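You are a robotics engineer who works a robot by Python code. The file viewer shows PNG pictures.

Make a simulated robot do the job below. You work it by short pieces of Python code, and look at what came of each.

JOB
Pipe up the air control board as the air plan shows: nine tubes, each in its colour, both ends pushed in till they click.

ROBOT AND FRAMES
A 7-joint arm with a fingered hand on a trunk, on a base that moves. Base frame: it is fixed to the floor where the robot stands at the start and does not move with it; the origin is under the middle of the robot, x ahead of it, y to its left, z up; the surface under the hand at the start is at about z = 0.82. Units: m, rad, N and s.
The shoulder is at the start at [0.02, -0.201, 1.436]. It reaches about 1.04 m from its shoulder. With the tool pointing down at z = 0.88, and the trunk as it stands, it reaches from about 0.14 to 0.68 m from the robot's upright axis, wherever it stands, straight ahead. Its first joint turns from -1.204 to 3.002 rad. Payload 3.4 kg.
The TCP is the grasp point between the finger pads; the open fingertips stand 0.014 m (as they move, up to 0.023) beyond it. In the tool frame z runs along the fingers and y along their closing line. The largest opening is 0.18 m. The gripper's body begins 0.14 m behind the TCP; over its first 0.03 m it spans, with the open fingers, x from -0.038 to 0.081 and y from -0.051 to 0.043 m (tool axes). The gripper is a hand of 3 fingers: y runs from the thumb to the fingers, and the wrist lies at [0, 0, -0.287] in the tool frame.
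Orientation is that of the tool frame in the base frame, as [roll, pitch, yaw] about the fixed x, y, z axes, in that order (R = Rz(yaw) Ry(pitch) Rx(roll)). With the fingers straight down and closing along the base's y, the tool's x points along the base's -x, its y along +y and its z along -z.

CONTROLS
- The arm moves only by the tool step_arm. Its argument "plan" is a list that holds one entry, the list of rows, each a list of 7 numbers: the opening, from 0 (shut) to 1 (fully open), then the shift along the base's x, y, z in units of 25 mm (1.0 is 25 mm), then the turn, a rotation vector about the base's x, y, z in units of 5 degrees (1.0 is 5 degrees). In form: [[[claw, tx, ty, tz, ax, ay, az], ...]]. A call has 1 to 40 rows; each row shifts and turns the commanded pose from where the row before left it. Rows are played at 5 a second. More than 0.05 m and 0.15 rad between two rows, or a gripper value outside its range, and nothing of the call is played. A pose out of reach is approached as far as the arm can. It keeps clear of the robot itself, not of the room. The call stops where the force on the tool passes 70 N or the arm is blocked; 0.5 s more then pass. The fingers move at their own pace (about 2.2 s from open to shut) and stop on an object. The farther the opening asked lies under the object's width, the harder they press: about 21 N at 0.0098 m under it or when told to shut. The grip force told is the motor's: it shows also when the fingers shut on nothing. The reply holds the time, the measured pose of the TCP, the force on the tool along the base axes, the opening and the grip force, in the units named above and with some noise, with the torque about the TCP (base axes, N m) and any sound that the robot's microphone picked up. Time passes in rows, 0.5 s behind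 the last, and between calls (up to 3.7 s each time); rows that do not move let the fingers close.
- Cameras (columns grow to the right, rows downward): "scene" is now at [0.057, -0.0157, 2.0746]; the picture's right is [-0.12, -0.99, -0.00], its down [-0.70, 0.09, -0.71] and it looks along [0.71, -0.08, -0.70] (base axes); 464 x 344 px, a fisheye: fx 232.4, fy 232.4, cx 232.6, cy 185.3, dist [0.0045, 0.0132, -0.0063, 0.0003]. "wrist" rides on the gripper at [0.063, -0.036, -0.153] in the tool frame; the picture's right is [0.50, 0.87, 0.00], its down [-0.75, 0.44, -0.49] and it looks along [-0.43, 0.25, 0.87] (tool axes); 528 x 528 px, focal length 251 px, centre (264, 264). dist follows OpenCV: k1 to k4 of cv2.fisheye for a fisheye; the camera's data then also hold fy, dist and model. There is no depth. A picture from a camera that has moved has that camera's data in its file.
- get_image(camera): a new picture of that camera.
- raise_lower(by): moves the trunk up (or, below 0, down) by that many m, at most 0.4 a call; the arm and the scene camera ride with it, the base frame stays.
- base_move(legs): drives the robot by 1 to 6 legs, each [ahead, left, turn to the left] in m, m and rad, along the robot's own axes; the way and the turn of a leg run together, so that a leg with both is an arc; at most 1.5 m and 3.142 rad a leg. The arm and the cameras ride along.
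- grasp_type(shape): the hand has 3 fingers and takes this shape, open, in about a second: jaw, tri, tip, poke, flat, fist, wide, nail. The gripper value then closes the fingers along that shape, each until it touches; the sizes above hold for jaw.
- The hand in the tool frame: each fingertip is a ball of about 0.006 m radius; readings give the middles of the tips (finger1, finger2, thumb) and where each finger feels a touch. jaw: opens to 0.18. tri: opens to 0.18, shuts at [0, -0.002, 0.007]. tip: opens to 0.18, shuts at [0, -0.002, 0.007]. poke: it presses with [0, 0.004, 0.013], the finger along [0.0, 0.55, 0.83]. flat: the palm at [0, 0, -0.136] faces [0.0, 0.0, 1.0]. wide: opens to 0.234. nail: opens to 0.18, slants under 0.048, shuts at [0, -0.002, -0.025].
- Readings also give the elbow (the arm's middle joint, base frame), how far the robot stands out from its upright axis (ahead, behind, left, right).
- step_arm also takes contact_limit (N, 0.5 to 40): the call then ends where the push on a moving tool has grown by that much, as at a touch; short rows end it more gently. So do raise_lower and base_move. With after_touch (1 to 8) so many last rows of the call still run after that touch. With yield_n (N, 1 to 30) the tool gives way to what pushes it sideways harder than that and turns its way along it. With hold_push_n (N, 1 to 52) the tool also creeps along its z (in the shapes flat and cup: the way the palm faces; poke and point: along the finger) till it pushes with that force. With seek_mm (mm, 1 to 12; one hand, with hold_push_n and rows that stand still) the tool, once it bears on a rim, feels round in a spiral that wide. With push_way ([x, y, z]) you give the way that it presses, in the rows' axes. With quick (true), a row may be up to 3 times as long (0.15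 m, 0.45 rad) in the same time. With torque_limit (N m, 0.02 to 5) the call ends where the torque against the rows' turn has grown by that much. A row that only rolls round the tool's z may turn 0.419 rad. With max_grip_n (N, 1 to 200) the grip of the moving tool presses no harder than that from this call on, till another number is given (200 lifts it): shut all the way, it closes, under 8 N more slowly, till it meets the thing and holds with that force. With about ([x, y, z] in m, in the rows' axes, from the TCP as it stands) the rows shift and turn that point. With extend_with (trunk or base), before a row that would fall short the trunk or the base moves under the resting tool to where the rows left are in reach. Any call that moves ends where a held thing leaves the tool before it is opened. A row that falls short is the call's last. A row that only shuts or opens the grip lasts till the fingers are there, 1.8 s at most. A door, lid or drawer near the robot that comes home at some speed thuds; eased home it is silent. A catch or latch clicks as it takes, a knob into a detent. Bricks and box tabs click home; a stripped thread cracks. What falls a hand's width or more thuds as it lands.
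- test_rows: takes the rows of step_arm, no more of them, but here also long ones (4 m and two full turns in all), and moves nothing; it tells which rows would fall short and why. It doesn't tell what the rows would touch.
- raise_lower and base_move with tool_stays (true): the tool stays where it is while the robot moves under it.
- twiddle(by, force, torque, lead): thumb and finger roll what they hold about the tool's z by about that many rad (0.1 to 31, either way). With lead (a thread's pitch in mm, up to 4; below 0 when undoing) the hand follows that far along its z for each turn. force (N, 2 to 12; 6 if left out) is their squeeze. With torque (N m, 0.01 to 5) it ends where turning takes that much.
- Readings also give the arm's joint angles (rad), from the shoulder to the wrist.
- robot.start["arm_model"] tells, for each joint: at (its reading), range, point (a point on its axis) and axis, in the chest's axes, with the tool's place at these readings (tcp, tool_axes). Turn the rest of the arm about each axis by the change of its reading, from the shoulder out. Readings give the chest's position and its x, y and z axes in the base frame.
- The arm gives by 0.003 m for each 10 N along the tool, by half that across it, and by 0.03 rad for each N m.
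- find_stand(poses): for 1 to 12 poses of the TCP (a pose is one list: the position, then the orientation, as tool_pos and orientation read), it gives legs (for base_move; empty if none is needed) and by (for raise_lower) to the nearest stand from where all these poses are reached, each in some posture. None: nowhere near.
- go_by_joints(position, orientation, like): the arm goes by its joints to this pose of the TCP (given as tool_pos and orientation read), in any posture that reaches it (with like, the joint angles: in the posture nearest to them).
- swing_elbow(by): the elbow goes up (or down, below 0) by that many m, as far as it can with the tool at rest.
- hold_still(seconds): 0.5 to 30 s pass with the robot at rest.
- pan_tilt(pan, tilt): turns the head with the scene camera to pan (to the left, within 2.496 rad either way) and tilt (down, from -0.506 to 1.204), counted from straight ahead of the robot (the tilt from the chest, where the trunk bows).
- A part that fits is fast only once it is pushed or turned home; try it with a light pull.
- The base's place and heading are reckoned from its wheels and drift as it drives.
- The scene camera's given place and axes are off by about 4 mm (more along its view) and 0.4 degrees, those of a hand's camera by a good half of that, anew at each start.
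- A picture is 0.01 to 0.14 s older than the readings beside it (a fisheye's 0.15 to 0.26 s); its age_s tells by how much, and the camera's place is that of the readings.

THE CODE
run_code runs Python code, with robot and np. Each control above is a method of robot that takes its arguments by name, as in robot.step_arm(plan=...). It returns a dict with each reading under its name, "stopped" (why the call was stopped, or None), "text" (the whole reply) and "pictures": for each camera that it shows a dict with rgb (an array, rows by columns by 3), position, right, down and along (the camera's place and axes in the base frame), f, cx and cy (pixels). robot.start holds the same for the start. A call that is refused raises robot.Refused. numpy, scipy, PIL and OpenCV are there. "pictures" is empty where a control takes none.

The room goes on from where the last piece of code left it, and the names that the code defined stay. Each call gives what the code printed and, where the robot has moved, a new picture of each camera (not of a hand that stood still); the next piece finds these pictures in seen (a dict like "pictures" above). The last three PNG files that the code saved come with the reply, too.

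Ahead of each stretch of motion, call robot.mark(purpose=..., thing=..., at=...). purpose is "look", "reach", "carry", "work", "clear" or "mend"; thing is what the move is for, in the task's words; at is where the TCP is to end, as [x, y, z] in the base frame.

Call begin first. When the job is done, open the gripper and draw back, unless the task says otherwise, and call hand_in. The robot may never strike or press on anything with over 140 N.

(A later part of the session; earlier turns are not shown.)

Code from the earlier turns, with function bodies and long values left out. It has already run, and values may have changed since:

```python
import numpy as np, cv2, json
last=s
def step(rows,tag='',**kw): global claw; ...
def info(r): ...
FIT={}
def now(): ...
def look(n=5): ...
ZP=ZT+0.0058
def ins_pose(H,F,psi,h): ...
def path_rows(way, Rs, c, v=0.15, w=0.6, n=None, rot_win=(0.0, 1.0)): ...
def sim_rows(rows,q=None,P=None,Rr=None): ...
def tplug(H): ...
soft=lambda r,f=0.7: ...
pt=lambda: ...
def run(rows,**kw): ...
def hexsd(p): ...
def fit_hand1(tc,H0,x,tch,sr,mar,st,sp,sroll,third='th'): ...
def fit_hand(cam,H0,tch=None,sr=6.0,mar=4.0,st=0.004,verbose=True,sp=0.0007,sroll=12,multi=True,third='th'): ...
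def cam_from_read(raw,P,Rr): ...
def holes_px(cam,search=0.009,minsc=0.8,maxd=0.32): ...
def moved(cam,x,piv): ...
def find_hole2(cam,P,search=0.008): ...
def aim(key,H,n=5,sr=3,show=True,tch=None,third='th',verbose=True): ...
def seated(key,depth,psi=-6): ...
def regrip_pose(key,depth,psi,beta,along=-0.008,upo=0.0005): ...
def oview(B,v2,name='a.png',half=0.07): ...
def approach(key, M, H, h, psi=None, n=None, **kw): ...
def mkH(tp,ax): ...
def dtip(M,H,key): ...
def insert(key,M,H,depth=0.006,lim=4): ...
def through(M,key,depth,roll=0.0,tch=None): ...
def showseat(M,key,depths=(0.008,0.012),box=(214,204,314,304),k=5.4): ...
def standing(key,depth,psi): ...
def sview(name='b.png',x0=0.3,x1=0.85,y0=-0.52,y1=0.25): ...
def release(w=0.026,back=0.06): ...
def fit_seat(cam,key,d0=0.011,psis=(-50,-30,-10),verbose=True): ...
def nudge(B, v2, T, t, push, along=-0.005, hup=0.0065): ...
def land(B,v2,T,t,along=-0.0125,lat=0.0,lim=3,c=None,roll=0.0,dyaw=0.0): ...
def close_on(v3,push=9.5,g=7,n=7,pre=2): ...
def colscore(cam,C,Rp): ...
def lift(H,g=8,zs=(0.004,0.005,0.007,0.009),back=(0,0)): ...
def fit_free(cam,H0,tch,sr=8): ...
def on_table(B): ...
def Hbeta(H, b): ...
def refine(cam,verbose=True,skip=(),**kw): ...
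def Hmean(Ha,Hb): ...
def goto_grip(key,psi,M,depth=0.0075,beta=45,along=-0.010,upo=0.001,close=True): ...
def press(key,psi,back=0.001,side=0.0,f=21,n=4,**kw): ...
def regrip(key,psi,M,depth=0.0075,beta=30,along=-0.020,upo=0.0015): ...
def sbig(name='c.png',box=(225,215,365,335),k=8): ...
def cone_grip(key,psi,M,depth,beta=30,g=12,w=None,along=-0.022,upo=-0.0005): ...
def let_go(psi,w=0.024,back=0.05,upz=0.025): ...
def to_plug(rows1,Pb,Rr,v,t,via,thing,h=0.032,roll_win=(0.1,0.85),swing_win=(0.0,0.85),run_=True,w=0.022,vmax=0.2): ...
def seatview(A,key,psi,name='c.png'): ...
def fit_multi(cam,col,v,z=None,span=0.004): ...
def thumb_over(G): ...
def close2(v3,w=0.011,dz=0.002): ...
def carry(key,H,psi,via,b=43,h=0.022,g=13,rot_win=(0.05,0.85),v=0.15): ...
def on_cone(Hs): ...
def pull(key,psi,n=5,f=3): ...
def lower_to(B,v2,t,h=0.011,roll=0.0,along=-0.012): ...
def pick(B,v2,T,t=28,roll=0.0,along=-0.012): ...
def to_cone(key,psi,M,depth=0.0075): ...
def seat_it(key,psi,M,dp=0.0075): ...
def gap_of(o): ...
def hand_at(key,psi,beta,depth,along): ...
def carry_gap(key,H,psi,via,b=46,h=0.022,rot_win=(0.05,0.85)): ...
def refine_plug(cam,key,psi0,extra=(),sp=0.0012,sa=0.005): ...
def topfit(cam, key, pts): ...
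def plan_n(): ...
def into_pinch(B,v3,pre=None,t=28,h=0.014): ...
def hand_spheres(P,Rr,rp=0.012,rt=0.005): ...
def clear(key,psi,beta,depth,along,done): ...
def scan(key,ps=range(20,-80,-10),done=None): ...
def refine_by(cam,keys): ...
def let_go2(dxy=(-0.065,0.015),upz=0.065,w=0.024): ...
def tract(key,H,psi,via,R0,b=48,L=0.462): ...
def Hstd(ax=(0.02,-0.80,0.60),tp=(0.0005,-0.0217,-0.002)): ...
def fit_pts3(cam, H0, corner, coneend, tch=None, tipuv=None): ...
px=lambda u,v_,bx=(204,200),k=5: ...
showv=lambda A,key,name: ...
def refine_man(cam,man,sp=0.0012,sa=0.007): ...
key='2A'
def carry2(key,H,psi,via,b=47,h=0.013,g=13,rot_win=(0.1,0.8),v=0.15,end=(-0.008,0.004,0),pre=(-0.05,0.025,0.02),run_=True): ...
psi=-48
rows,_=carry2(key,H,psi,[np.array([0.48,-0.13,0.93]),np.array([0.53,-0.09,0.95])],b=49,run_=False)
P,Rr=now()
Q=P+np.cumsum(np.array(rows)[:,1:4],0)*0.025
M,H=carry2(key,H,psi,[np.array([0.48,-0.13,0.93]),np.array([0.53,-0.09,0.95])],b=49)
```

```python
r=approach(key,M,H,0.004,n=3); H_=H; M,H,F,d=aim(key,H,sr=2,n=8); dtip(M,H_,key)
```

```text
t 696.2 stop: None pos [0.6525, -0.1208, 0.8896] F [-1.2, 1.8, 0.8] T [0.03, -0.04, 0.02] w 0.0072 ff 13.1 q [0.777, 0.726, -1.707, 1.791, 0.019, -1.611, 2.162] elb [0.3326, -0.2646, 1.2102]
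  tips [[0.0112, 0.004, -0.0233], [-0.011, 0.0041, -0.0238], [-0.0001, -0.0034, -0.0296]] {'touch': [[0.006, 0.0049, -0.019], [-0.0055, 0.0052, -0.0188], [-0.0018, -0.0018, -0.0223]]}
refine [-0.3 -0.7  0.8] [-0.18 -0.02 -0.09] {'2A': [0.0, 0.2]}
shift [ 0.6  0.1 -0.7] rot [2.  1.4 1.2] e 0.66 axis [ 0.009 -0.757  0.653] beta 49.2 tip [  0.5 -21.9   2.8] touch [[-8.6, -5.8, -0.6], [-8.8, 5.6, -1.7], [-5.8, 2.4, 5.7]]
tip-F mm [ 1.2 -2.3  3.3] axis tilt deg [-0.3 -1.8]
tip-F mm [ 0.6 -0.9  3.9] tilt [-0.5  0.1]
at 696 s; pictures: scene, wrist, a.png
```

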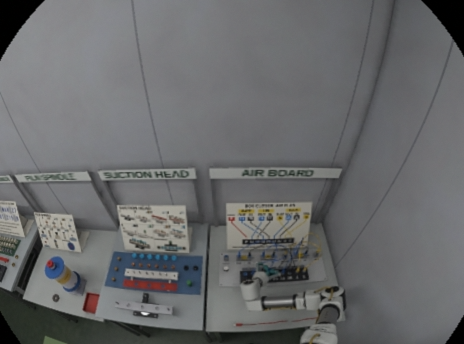

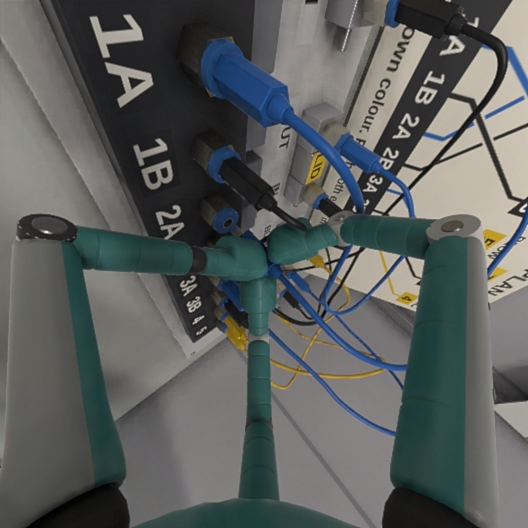

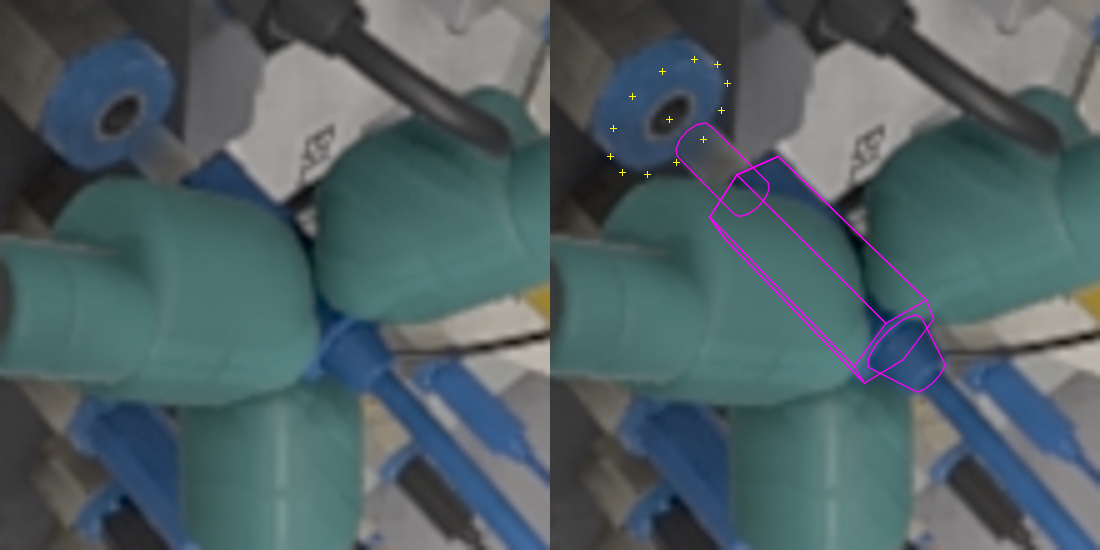

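```python
H=Hmean(H,H_); M,d=insert(key,M,H,depth=0.0115,lim=8.5)
```

```text
tip-F mm [ 0.9 -1.6  3.6] tilt [-0.4 -0.9]
t 698.4 stop: None pos [0.6526, -0.1173, 0.8794] F [-1.0, -1.5, 7.6] T [0.12, 0.04, 0.01] w 0.0064 ff 13.0 q [0.759, 0.707, -1.709, 1.754, 0.003, -1.597, 2.173] elb [0.3308, -0.2602, 1.2016]
  tips [[0.0106, 0.0046, -0.0244], [-0.011, 0.0041, -0.0238], [0.0009, -0.0014, -0.0309]] {'touch': [[0.006, 0.006, -0.0189], [-0.0057, 0.0062, -0.0192], [-0.0018, -0.0002, -0.0234]]}
refine [0. 0. 0.] [0. 0. 0.] {}
tip-F mm [-0.3  0.5 -8.4] tilt [-0.2 -0.9]
at 698 s; pictures: scene, wrist, a.png
```

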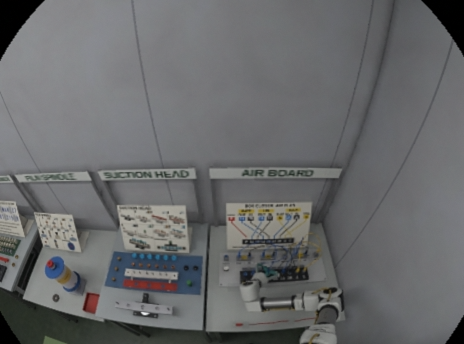

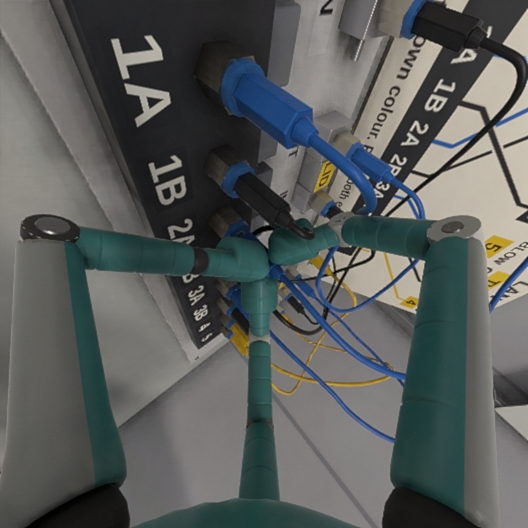

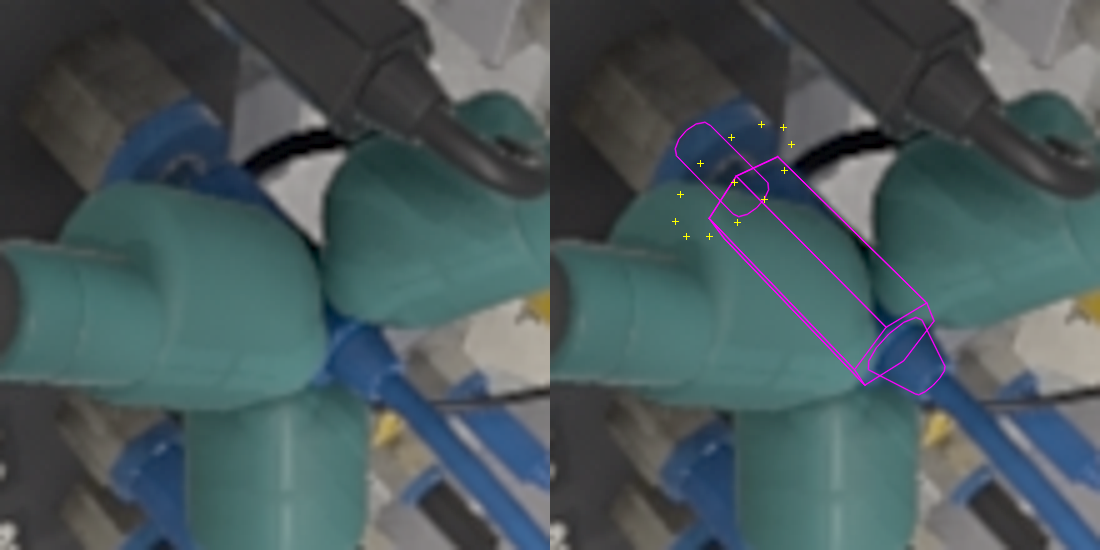

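```python
M,dp=to_cone(key,psi,M); print(dp)
```

```text
min wall gap elbow 0.159 wrist 0.456 err 0.0000 min|q6| 1.50 end q [ 0.83  0.79 -1.51  1.83  0.45 -1.5   2.06] elb [ 0.34 -0.28  1.24]
t 700.0 stop: None pos [0.6488, -0.1153, 0.8847] F [0.0, 1.2, 0.2] T [-0.05, -0.02, 0.03] w 0.0192 ff 0.1 q [0.82, 0.782, -1.532, 1.847, 0.424, -1.513, 2.087] elb [0.3355, -0.2852, 1.2326]
  tips [[0.0144, 0.0083, -0.0252], [-0.0141, 0.0081, -0.0255], [0.0002, -0.0154, -0.025]] {}
refine [0. 0. 0.] [0. 0. 0.] {}
tips in plug frame [[-24.9, -14.0, -1.9], [-25.1, 14.5, -1.5], [-12.8, 0.2, 18.5]]
  touches in plug frame []
left [ 0.1  0.5 -1.2]
2A depth 2.2 mm psi -36 tilt [-6.6 -0.2] e 0.40
0.0022398166605734878
at 700 s; pictures: scene, wrist, a.png
```

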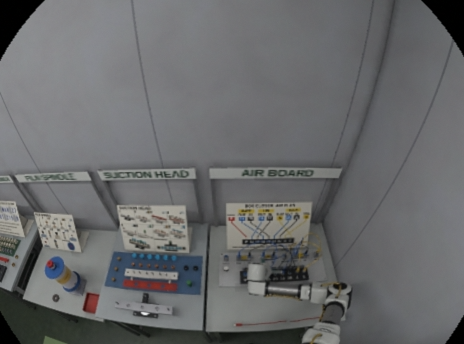

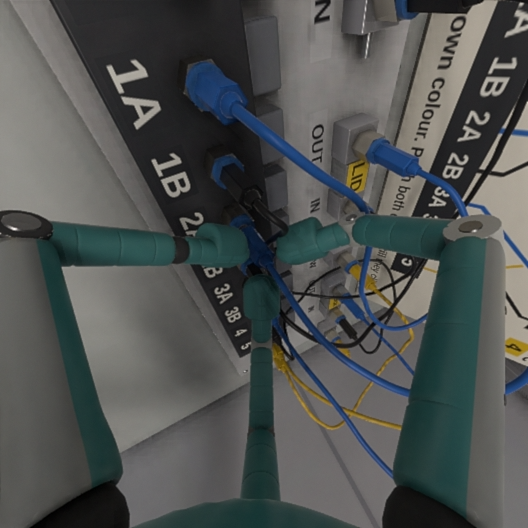

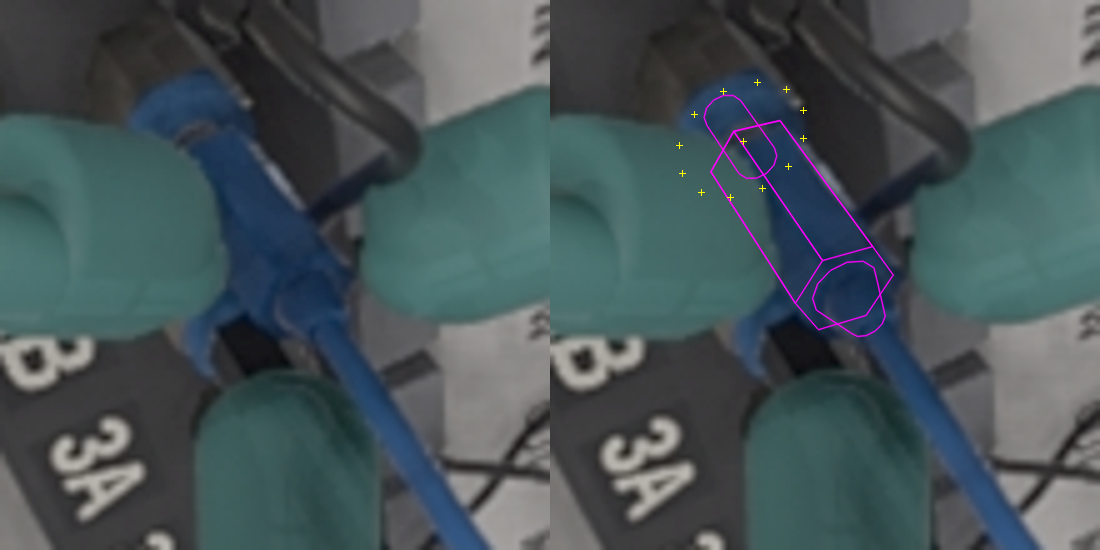

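```python
M,heard=seat_it(key,psi,M,dp=0.0064); print(heard)
```

```text
t 701.9 stop: None pos [0.6475, -0.1147, 0.8851] F [-1.1, 0.6, 2.9] T [0.05, 0.01, 0.0] w 0.0018 ff 11.3 q [0.822, 0.785, -1.525, 1.848, 0.44, -1.506, 2.079] elb [0.3346, -0.2853, 1.2328]
  tips [[0.0062, 0.004, -0.025], [-0.0074, 0.0036, -0.0247], [0.0005, -0.002, -0.0289]] {'mean force': [-0.55, 0.09, 2.09], 'touch': [[0.0032, 0.0038, -0.0208], [-0.0038, 0.0032, -0.0187], [-0.0011, 0.0004, -0.0221]]}
refine [0. 0. 0.] [0. 0. 0.] {}
tips in plug frame [[-21.2, -7.2, 0.9], [-20.7, 6.4, 1.1], [-21.6, -1.5, 8.1]]
  touches in plug frame [[-17.4, -4.2, -1.0], [-15.3, 2.8, -1.5], [-16.9, 0.1, 2.6]]
finger sep 13.6 along -20.9 ok False
None
at 702 s; pictures: scene, wrist, a.png
```

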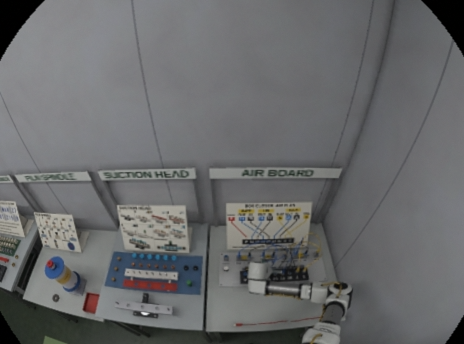

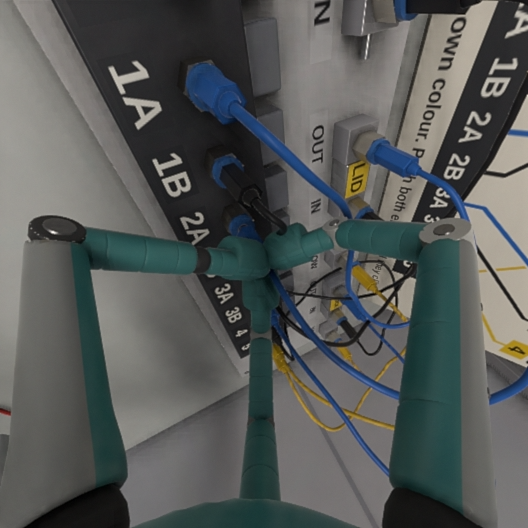

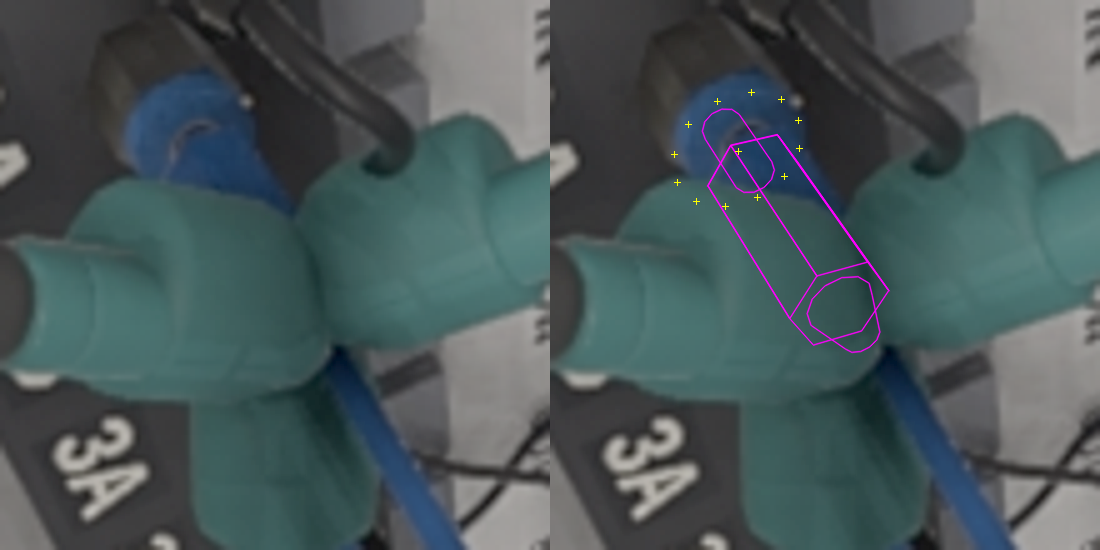

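```python
M,Hs=press(key,psi,0.001,side=-0.0004,f=22,n=5); print(last.get('heard'), on_cone(Hs))
```

```text
t 703.7 stop: None pos [0.6479, -0.1133, 0.8785] F [-1.4, -1.9, 19.5] T [0.12, 0.04, 0.03] w 0.0024 ff 11.4 q [0.808, 0.775, -1.524, 1.822, 0.424, -1.489, 2.08] elb [0.3359, -0.2824, 1.2293]
  tips [[0.0072, 0.0065, -0.0261], [-0.0082, 0.0057, -0.0253], [-0.0001, 0.0003, -0.0291]] {'mean force': [-0.65, -1.33, 13.91], 'touch': [[0.0038, 0.0058, -0.0209], [-0.0029, 0.0049, -0.0202], [-0.001, 0.0015, -0.0233]], 'heard': 'snap'}
side force along heading 0.6, across -1.4
refine [0. 0. 0.] [0. 0. 0.] {}
tips in plug frame [[-21.3, -8.2, 1.0], [-20.1, 7.2, 1.2], [-20.8, -0.9, 7.8]]
  touches in plug frame [[-16.4, -4.9, -1.0], [-15.3, 1.8, -0.6], [-16.3, -0.0, 3.9]]
finger sep 15.4 along -20.7 ok True
snap True
at 704 s; pictures: scene, wrist, a.png
```

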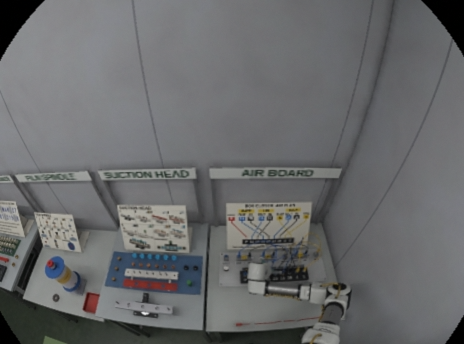

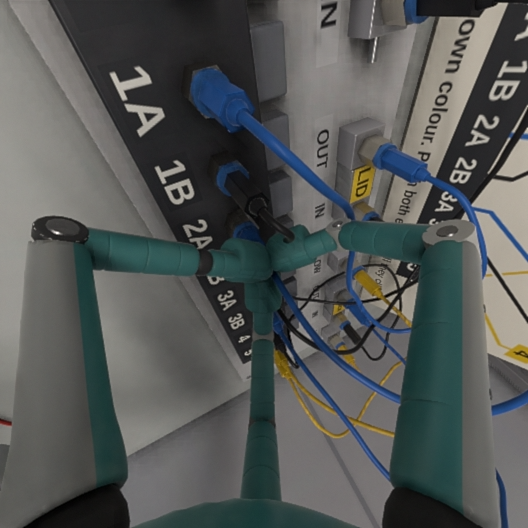

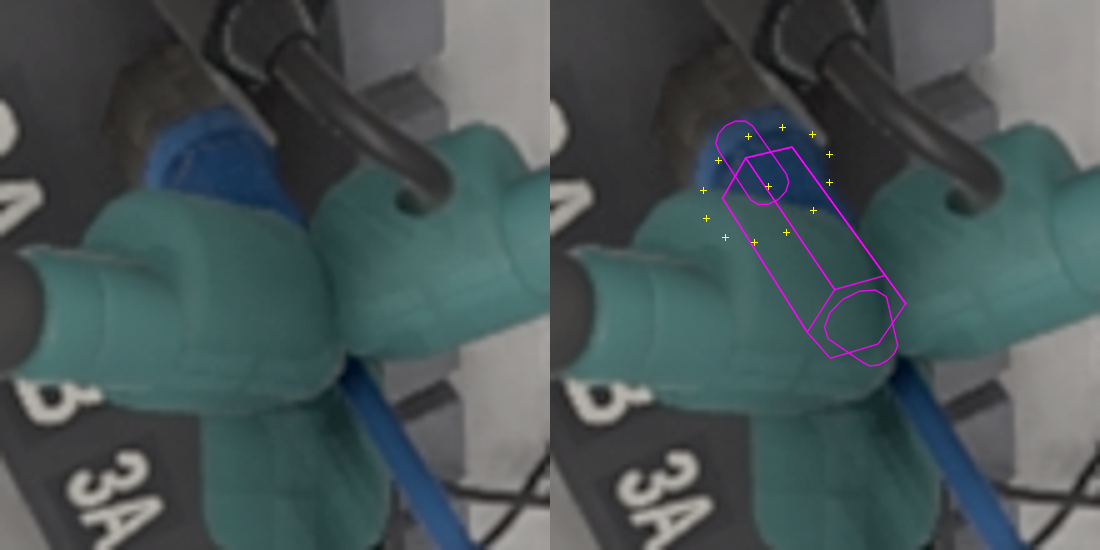

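```python
M,Hs=pull(key,psi,n=4)
S=sview(x0=0.28,x1=0.85,y0=-0.45,y1=0.25)
```

```text
t 705.1 stop: None pos [0.6487, -0.1149, 0.8854] F [0.5, -0.2, -1.2] T [-0.04, -0.07, 0.01] w 0.0001 ff 12.0 q [0.812, 0.784, -1.513, 1.852, 0.435, -1.515, 2.075] elb [0.3339, -0.2814, 1.2304]
  tips [[0.0066, 0.0016, -0.0252], [-0.0068, 0.0011, -0.0246], [0.0004, -0.0023, -0.0261]] {'mean force': [0.77, -1.24, 4.04]}
refine [0. 0. 0.] [0. 0. 0.] {}
tips in plug frame [[-26.2, -7.0, 4.1], [-25.4, 6.4, 4.2], [-25.1, -0.8, 7.9]]
  touches in plug frame []
at 705 s; pictures: scene, wrist, a.png, b.png
```

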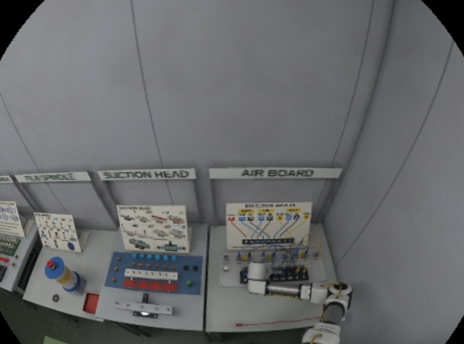

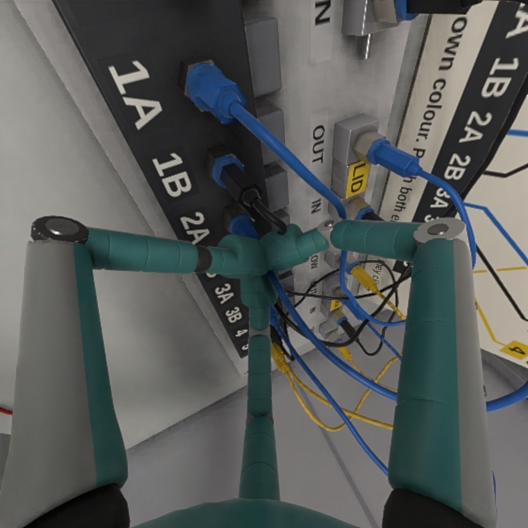

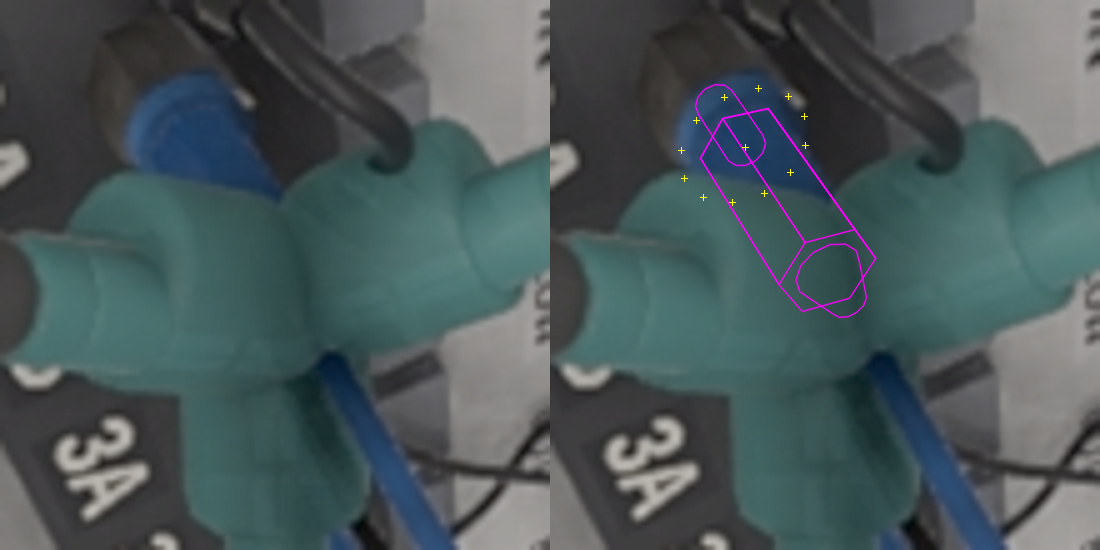

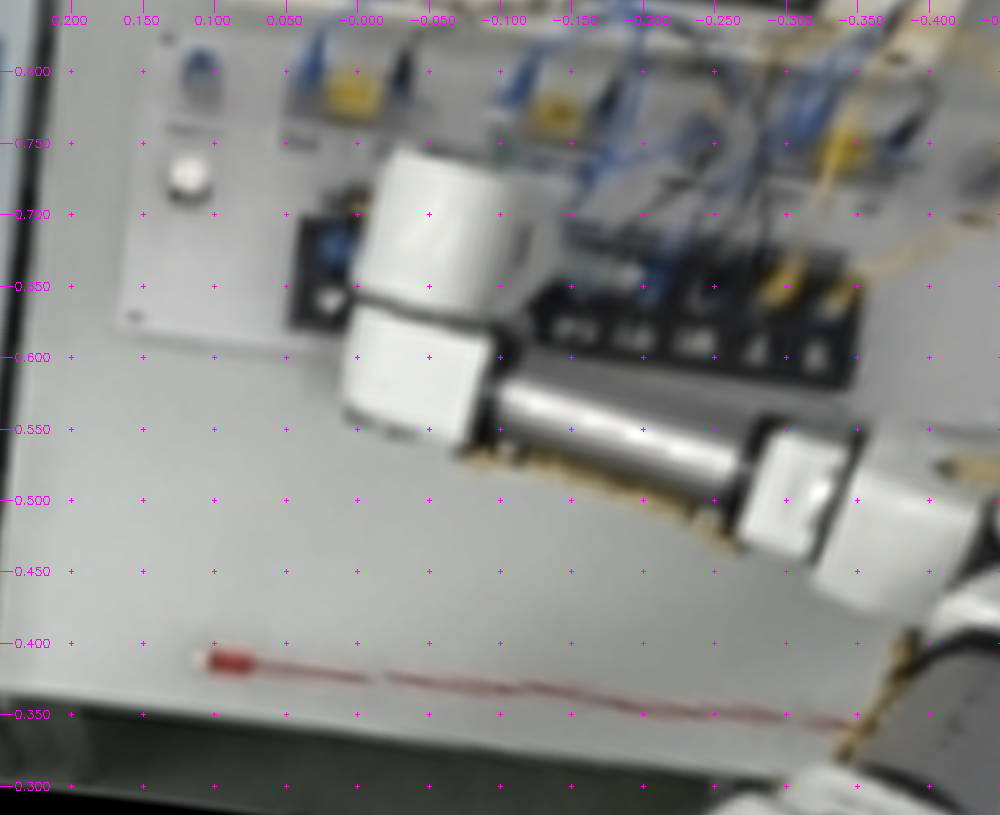

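```python
COL='red'
P,Rr=now(); dxy=(-0.07,0.015); upz=0.055
rows1=let_go2(dxy=dxy,upz=upz); Pb=P+np.array([dxy[0],dxy[1],upz])
v=np.array([0.385,0.089,84,ZP])
via=[np.array([0.50,-0.04,0.97])]
to_plug(rows1,Pb,Rr,v,28,via,'red tube, first plug',roll_win=(0.15,0.85),swing_win=(0.1,0.85),run_=False)
```

```text
6 12
min wall gap elbow 0.116 wrist 0.444 err 0.0000 min|q6| 1.23 end q [ 0.56  0.83 -1.32  2.07  1.2  -1.23  1.93] elb [ 0.28 -0.3   1.2 ]
every row is in reach
at 705 s; pictures: scene, wrist
```

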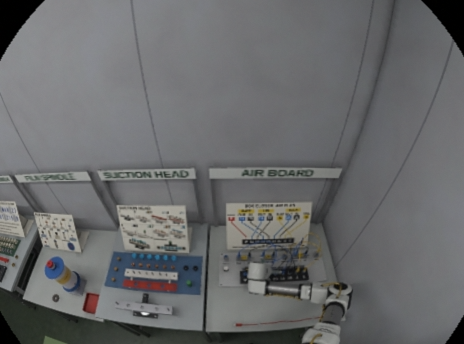

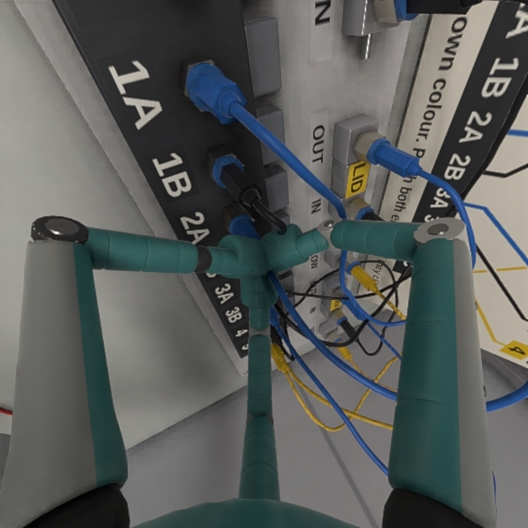

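```python
v=np.array([0.385,0.089,np.radians(84),ZP])
rows1=let_go2(dxy=dxy,upz=upz)
to_plug(rows1,Pb,Rr,v,28,via,'red tube, first plug',roll_win=(0.15,0.85),swing_win=(0.1,0.85),run_=False)
r=step(rows1); info(r); A=refine(look(6),minsc=0.7); showv(A,key,'c.png')
```

```text
6 16
min wall gap elbow 0.076 wrist 0.401 err 0.0000 min|q6| 0.89 end q [ 0.26  0.98 -1.27  2.24  0.64 -0.89  2.88] elb [ 0.19 -0.34  1.2 ]
every row is in reach
t 707.5 stop: None pos [0.5779, -0.0982, 0.9441] F [-0.3, -0.1, 0.1] T [-0.03, -0.01, 0.0] w 0.024 ff 0.0 q [0.796, 0.878, -1.506, 2.164, 0.431, -1.71, 2.169] elb [0.316, -0.3089, 1.2441]
  tips [[0.0155, 0.0101, -0.0251], [-0.016, 0.0087, -0.0247], [0.0001, -0.0189, -0.0251]] {}
refine [0. 0. 0.] [0. 0. 0.] {}
at 708 s; pictures: scene, wrist, c.png
```

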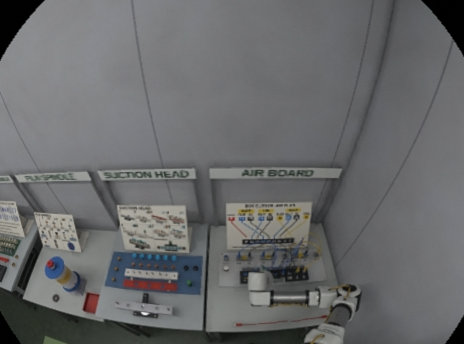

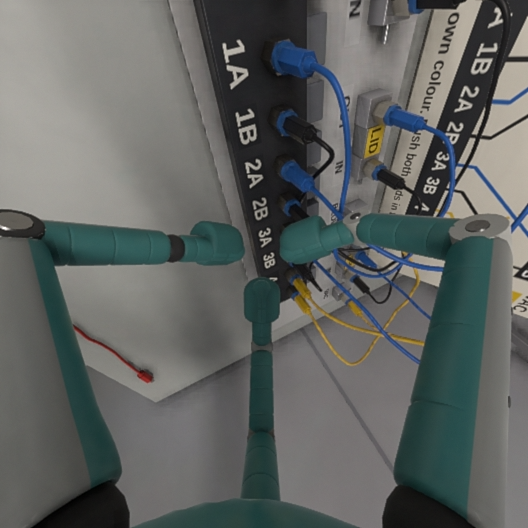

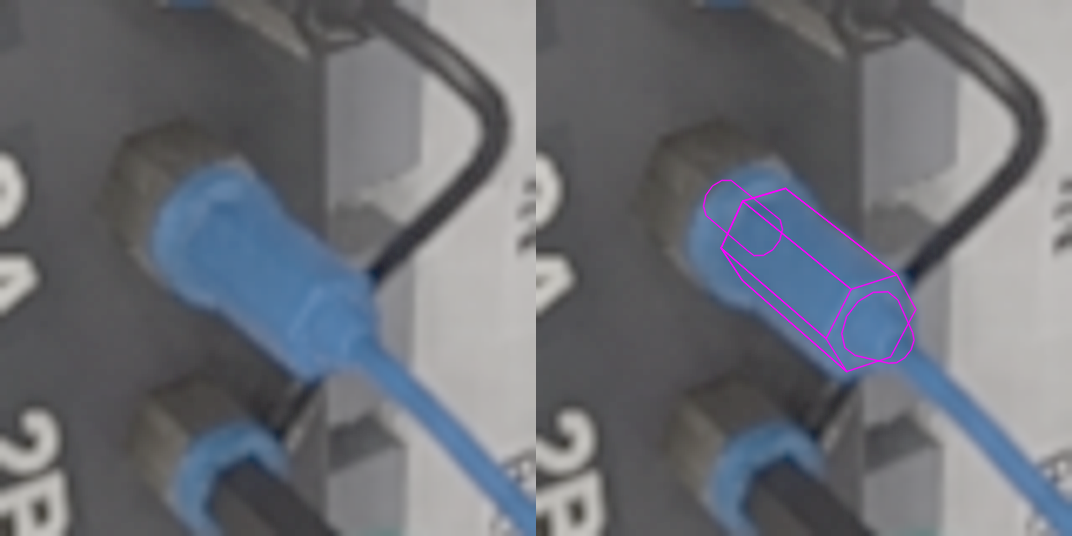

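```python
Pb,Rr=now()
A,B,v2,T=to_plug([],Pb,Rr,v,28,[np.array([0.48,-0.04,0.96])],'red tube, first plug',roll_win=(0.1,0.85),swing_win=(0.1,0.85))
```

```text
0 15
min wall gap elbow 0.075 wrist 0.401 err 0.0001 min|q6| 0.88 end q [ 0.27  0.98 -1.28  2.23  0.64 -0.88  2.88] elb [ 0.19 -0.34  1.2 ]
every row is in reach
t 711.2 stop: None pos [0.3841, 0.0943, 0.8385] F [0.3, -0.6, 0.5] T [-0.02, 0.03, 0.01] w 0.0218 ff 0.1 q [0.216, 0.962, -1.22, 2.241, 0.641, -0.92, 2.864] elb [0.1834, -0.3299, 1.1934]
  tips [[0.0146, 0.0091, -0.0254], [-0.0156, 0.0091, -0.0246], [0.0, -0.0173, -0.0247]] {}
plug [0.3844 0.0893] 83.9 e 0.64 tips(al,lat,up) mm [[-13.4, -13.9, 31.5], [-13.0, 16.3, 30.9], [10.3, 0.7, 43.4]]
at 711 s; pictures: scene, wrist, b.png, a.png
```

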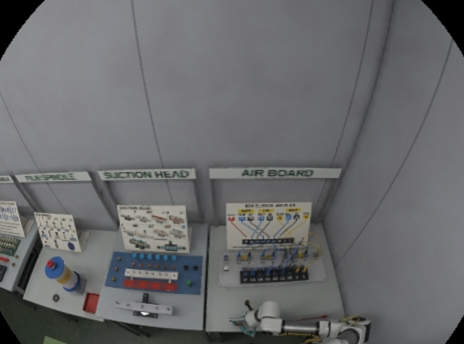

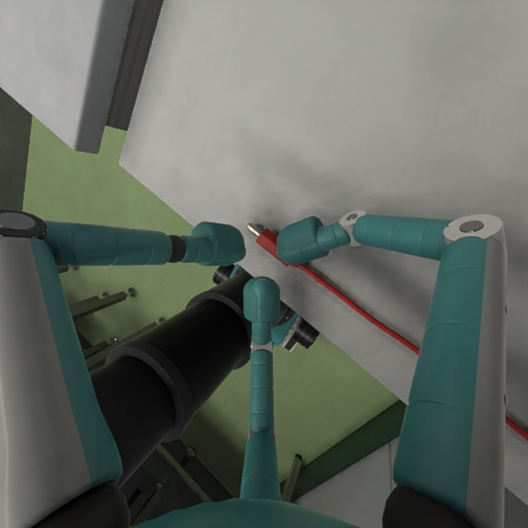

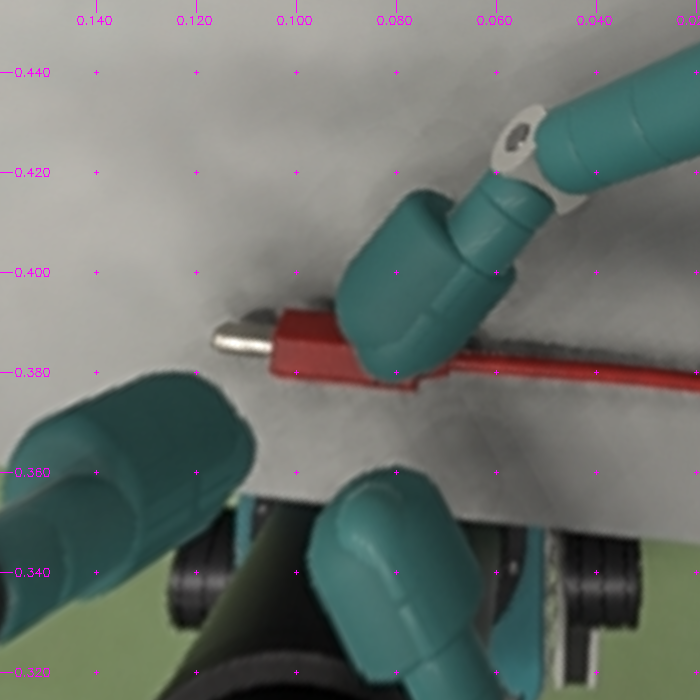

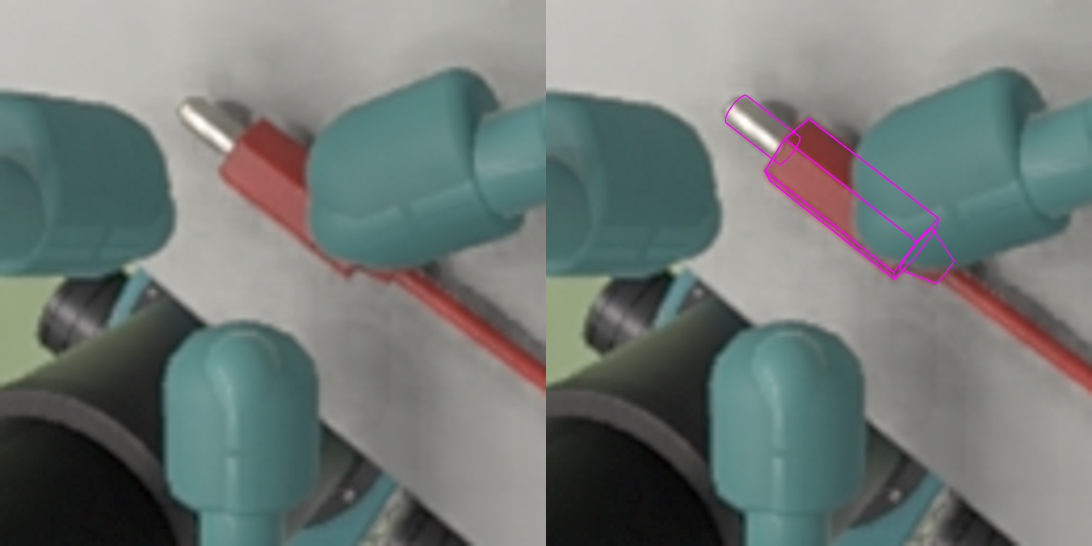

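```python
G,H,v4,T4=pick(B,v2,T,28)
print(thumb_over(G), H)
```

```text
t 713.9 stop: stopped in row 11: the force on the tool changed by as much as was asked; the commanded pose now lies on the row's line, as far along as the tool got pos [0.3876, 0.0946, 0.8102] F [0.5, -0.3, 1.3] T [-0.03, 0.0, -0.03] w 0.0222 ff 0.0 q [0.148, 0.908, -1.164, 2.161, 0.628, -0.902, 2.796] elb [0.1711, -0.3185, 1.1791]
  tips [[0.0146, 0.0091, -0.0254], [-0.0156, 0.0091, -0.0246], [0.0, -0.0173, -0.0247]] {'touch': [[0.022, 0.016, -0.0199], [-0.0202, 0.016, -0.0202], None], 'stopped in row 11': "the force on the tool changed by as much as was asked; the commanded pose now lies on the row's line, as far along as the tool got"}
plug [0.3844 0.0898] 83.5 e 0.74 tips(al,lat,up) mm [[-12.0, -16.5, 2.3], [-11.9, 13.7, 1.5], [11.5, -1.7, 14.0]]
dz -0.1
plug [0.3845 0.0898] 83.5 e 0.74 tips(al,lat,up) mm [[-12.0, -16.4, 2.2], [-11.9, 13.8, 1.4], [11.5, -1.6, 13.9]]
t 715.0 stop: None pos [0.3869, 0.0948, 0.8108] F [-0.5, -0.3, 4.9] T [0.02, 0.05, -0.01] w 0.016 ff 8.5 q [0.147, 0.909, -1.162, 2.159, 0.63, -0.895, 2.791] elb [0.168, -0.3193, 1.1771]
  tips [[0.0105, 0.0055, -0.0267], [-0.0118, 0.0067, -0.0261], [-0.0002, -0.0119, -0.0266]] {'mean force': [-0.73, 0.97, 5.09], 'touch': [[0.0057, 0.0065, -0.0211], [-0.0078, 0.0075, -0.0219], [-0.0015, -0.0109, -0.0194]]}
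  tips [[-11.0, -13.3, 4.8], [-12.0, 9.0, 3.6], [4.3, -2.4, 12.8]] touch [[-9.3, -8.5, -0.6], [-10.7, 5.0, -0.5], [6.8, -1.1, 6.0]]
thumb touch above fingers mm [6.6 6.5]
thumb touch above fingers mm [6.6 6.5]
[6.61536587 6.45958336] (array([-0.00273149, -0.00212763, -0.01730063]), array([[ 9.69861283e-03, -9.99934619e-01,  6.05751185e-03],
       [-8.83130840e-01, -1.14067905e-02, -4.68988063e-01],
       [ 4.69026497e-01, -8.01041344e-04, -8.83183731e-01]]))
at 715 s; pictures: scene, wrist, a.png
```

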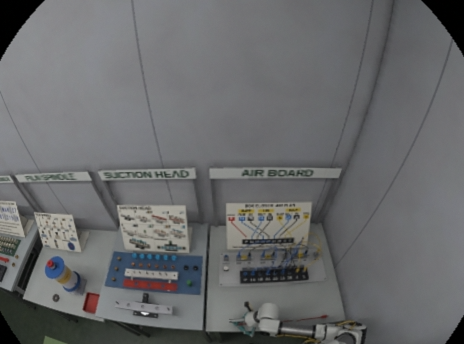

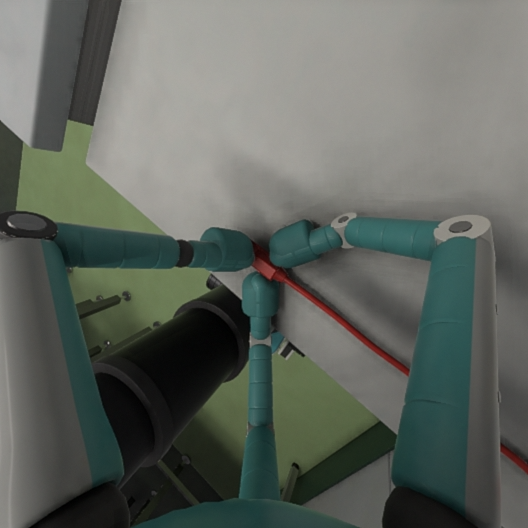

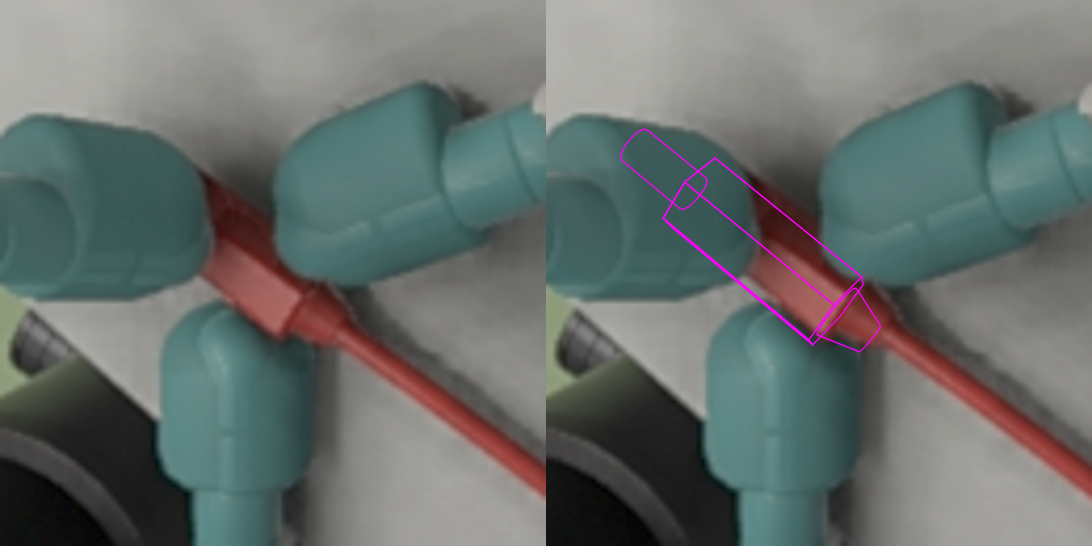

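```python
key='SUP'
robot.mark(purpose='carry',thing='red tube, first end to SUPPLY',at=[0.785,0.11,0.90])
G,H=lift(H,g=9,zs=(0.004,0.007,0.010,0.013,0.014),back=(0.006,0.0))
H=fit_hand(G,Hstd(),sr=3,multi=False)
scan('SUP')
for via in ([np.array([0.42,0.12,0.95])],[np.array([0.42,0.17,0.95]),np.array([0.6,0.2,0.98])],[np.array([0.40,0.22,0.95]),np.array([0.6,0.25,0.98])]):
    tract(key,H,-50,via,(0.339,-0.37)); print(carry_gap(key,H,-50,via))
```

```text
t 716.6 stop: None pos [0.3946, 0.0928, 0.8557] F [-1.0, 0.5, 0.4] T [-0.02, -0.01, 0.0] w 0.0125 ff 8.7 q [0.175, 0.951, -1.127, 2.278, 0.668, -0.983, 2.831] elb [0.1752, -0.3293, 1.1926]
  tips [[0.0119, 0.0038, -0.0259], [-0.0107, 0.0045, -0.0258], [0.0, -0.0075, -0.029]] {'touch': [[0.007, 0.006, -0.0212], [-0.0059, 0.0056, -0.0217], [-0.0008, -0.007, -0.0224]]}
shift [-0.1 -2.7  0.1] rot [ 6.4 13.1  2.8] e 0.61 axis [-0.052 -0.755  0.653] beta 49.2 tip [ -1.4 -21.6  -0.5] touch [[-8.9, -6.9, -1.7], [-8.3, 6.0, -2.5], [0.5, 1.5, 6.8]]
shift [0.9 0.1 0.5] rot [5.3 3.7 3.7] e 0.61 axis [-0.047 -0.76   0.648] beta 49.6 tip [ -1.3 -21.7  -0.6] touch [[-8.9, -6.9, -1.7], [-8.3, 6.0, -2.2], [0.6, 1.3, 6.9]]
20  34.5 GO/f2    tube  17.0 GO/f2    |  41.0 GO/f2    tube  31.1 GO/f2   
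10  30.6 GO/f2    tube  14.9 GO/f2    |  35.1 GO/f2    tube  23.7 GO/f2   
0  28.0 GO/f2    tube  15.2 GO/f2    |  30.2 GO/f2    tube  18.5 GO/f2   
-10  26.9 GO/f2    tube  19.4 GO/f2    |  26.8 GO/f2    tube  16.8 GO/f2   
-20  28.4 GO/f2    tube  24.2 GO/f2    |  26.0 GO/f2    tube  18.8 GO/f2   
-30  32.2 GO/f2    tube  28.7 GO/f2    |  27.9 GO/f2    tube  23.0 GO/f2   
-40  37.2 GO/f2    tube  34.7 GO/f2    |  32.1 GO/f2    tube  28.8 GO/f2   
-50  43.2 GO/f2    tube  41.7 GO/f2    |  37.3 GO/f2    tube  35.2 GO/f2   
-60  48.8 GO/f2    tube  49.2 GO/f2    |  43.6 GO/f2    tube  42.4 GO/f2   
-70  53.3 GO/f2    tube  56.6 GO/f2    |  50.3 GO/f2    tube  50.0 GO/f2   
[[0.414, 0.101, 0.885], [0.46, 0.106, 0.91], [0.521, 0.108, 0.929], [0.589, 0.108, 0.94], [0.657, 0.107, 0.945], [0.721, 0.105, 0.942], [0.772, 0.103, 0.931], [0.796, 0.102, 0.905]]
free plug -> [ 0.48  -0.127] edge gap 0.104 yaw -142
min wall gap elbow 0.095 wrist 0.413 err 0.0000 min|q6| 1.00 end q [ 1.02  0.09 -1.77  1.11  0.4  -1.5   2.18] elb [ 0.44 -0.04  1.22]
0.09496666144825468
[[0.408, 0.118, 0.885], [0.449, 0.142, 0.918], [0.511, 0.157, 0.943], [0.584, 0.157, 0.957], [0.658, 0.147, 0.961], [0.724, 0.129, 0.955], [0.776, 0.111, 0.937], [0.796, 0.102, 0.905]]
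free plug -> [ 0.464 -0.101] edge gap 0.123 yaw -147
min wall gap elbow 0.098 wrist 0.417 err 0.0000 min|q6| 1.01 end q [ 1.04  0.09 -1.8   1.12  0.43 -1.49  2.2 ] elb [ 0.44 -0.04  1.23]
0.0982340076126821
[[0.401, 0.128, 0.882], [0.435, 0.167, 0.914], [0.499, 0.191, 0.941], [0.577, 0.19, 0.957], [0.655, 0.172, 0.961], [0.723, 0.144, 0.955], [0.775, 0.116, 0.937], [0.796, 0.102, 0.905]]
free plug -> [ 0.453 -0.083] edge gap 0.136 yaw -150
min wall gap elbow 0.100 wrist 0.420 err 0.0002 min|q6| 1.01 end q [ 1.04  0.09 -1.81  1.12  0.43 -1.49  2.2 ] elb [ 0.45 -0.04  1.23]
0.10001160766948376
at 717 s; pictures: scene, wrist, a.png
```

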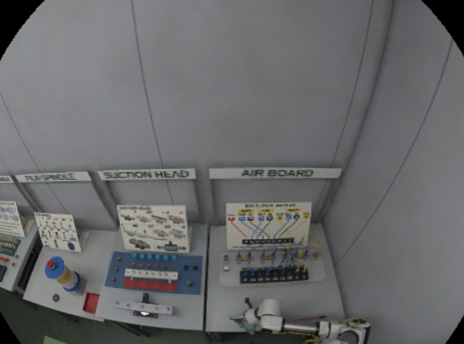

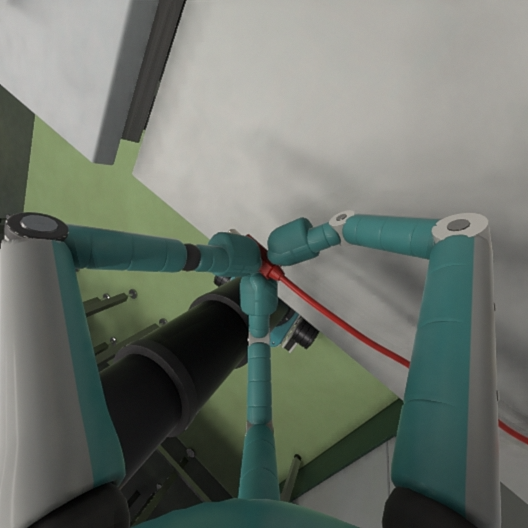

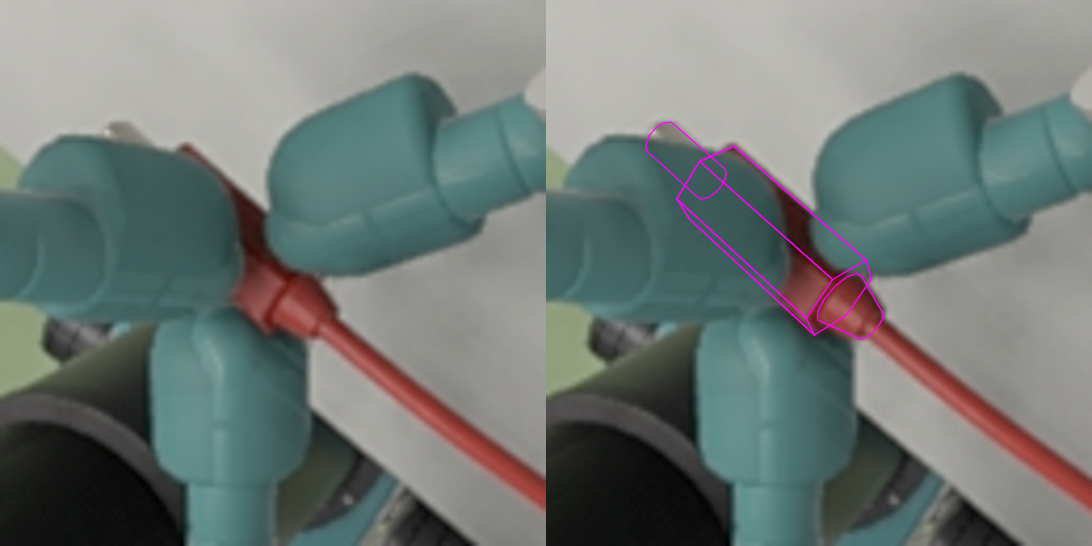

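```python
psi=-52
M,H=carry(key,H,psi,[np.array([0.42,0.16,0.95]),np.array([0.6,0.19,0.98])],b=47)
```

```text
22 [0.796 0.102 0.905]
min wall gap elbow 0.098 wrist 0.417 err 0.0000 min|q6| 1.01 end q [ 1.03  0.06 -1.81  1.07  0.44 -1.51  2.22] elb [ 0.44 -0.03  1.23]
every row is in reach
t 721.6 stop: None pos [0.7973, 0.1025, 0.9029] F [0.2, 0.0, -0.5] T [0.03, 0.01, 0.0] w 0.0127 ff 9.5 q [0.977, 0.063, -1.712, 1.073, 0.339, -1.536, 2.169] elb [0.4369, -0.0263, 1.2127]
  tips [[0.0108, 0.0056, -0.0257], [-0.0113, 0.0046, -0.0257], [-0.0001, -0.0091, -0.0282]] {'touch': [[0.006, 0.0075, -0.0225], [-0.0064, 0.0071, -0.0218], [-0.0022, -0.0074, -0.0196]]}
refine [1.3 0.8 1.2] [-0.19  0.04 -0.04] {'P': [-0.0, 0.2], 'SUP': [0.2, -0.3]}
shift [-0.8  0.4 -0.4] rot [ 1.6 -6.5 -2. ] e 0.59 axis [ 0.001 -0.801  0.598] beta 53.2 tip [ -0.4 -21.7  -1.8] touch [[-9.9, -6.5, -0.1], [-9.2, 5.7, -2.0], [3.8, 2.4, 5.4]]
tip-F mm [ 2.4  7.1 21.6] axis tilt deg [-2.3  6.3]
at 722 s; pictures: scene, wrist, a.png
```

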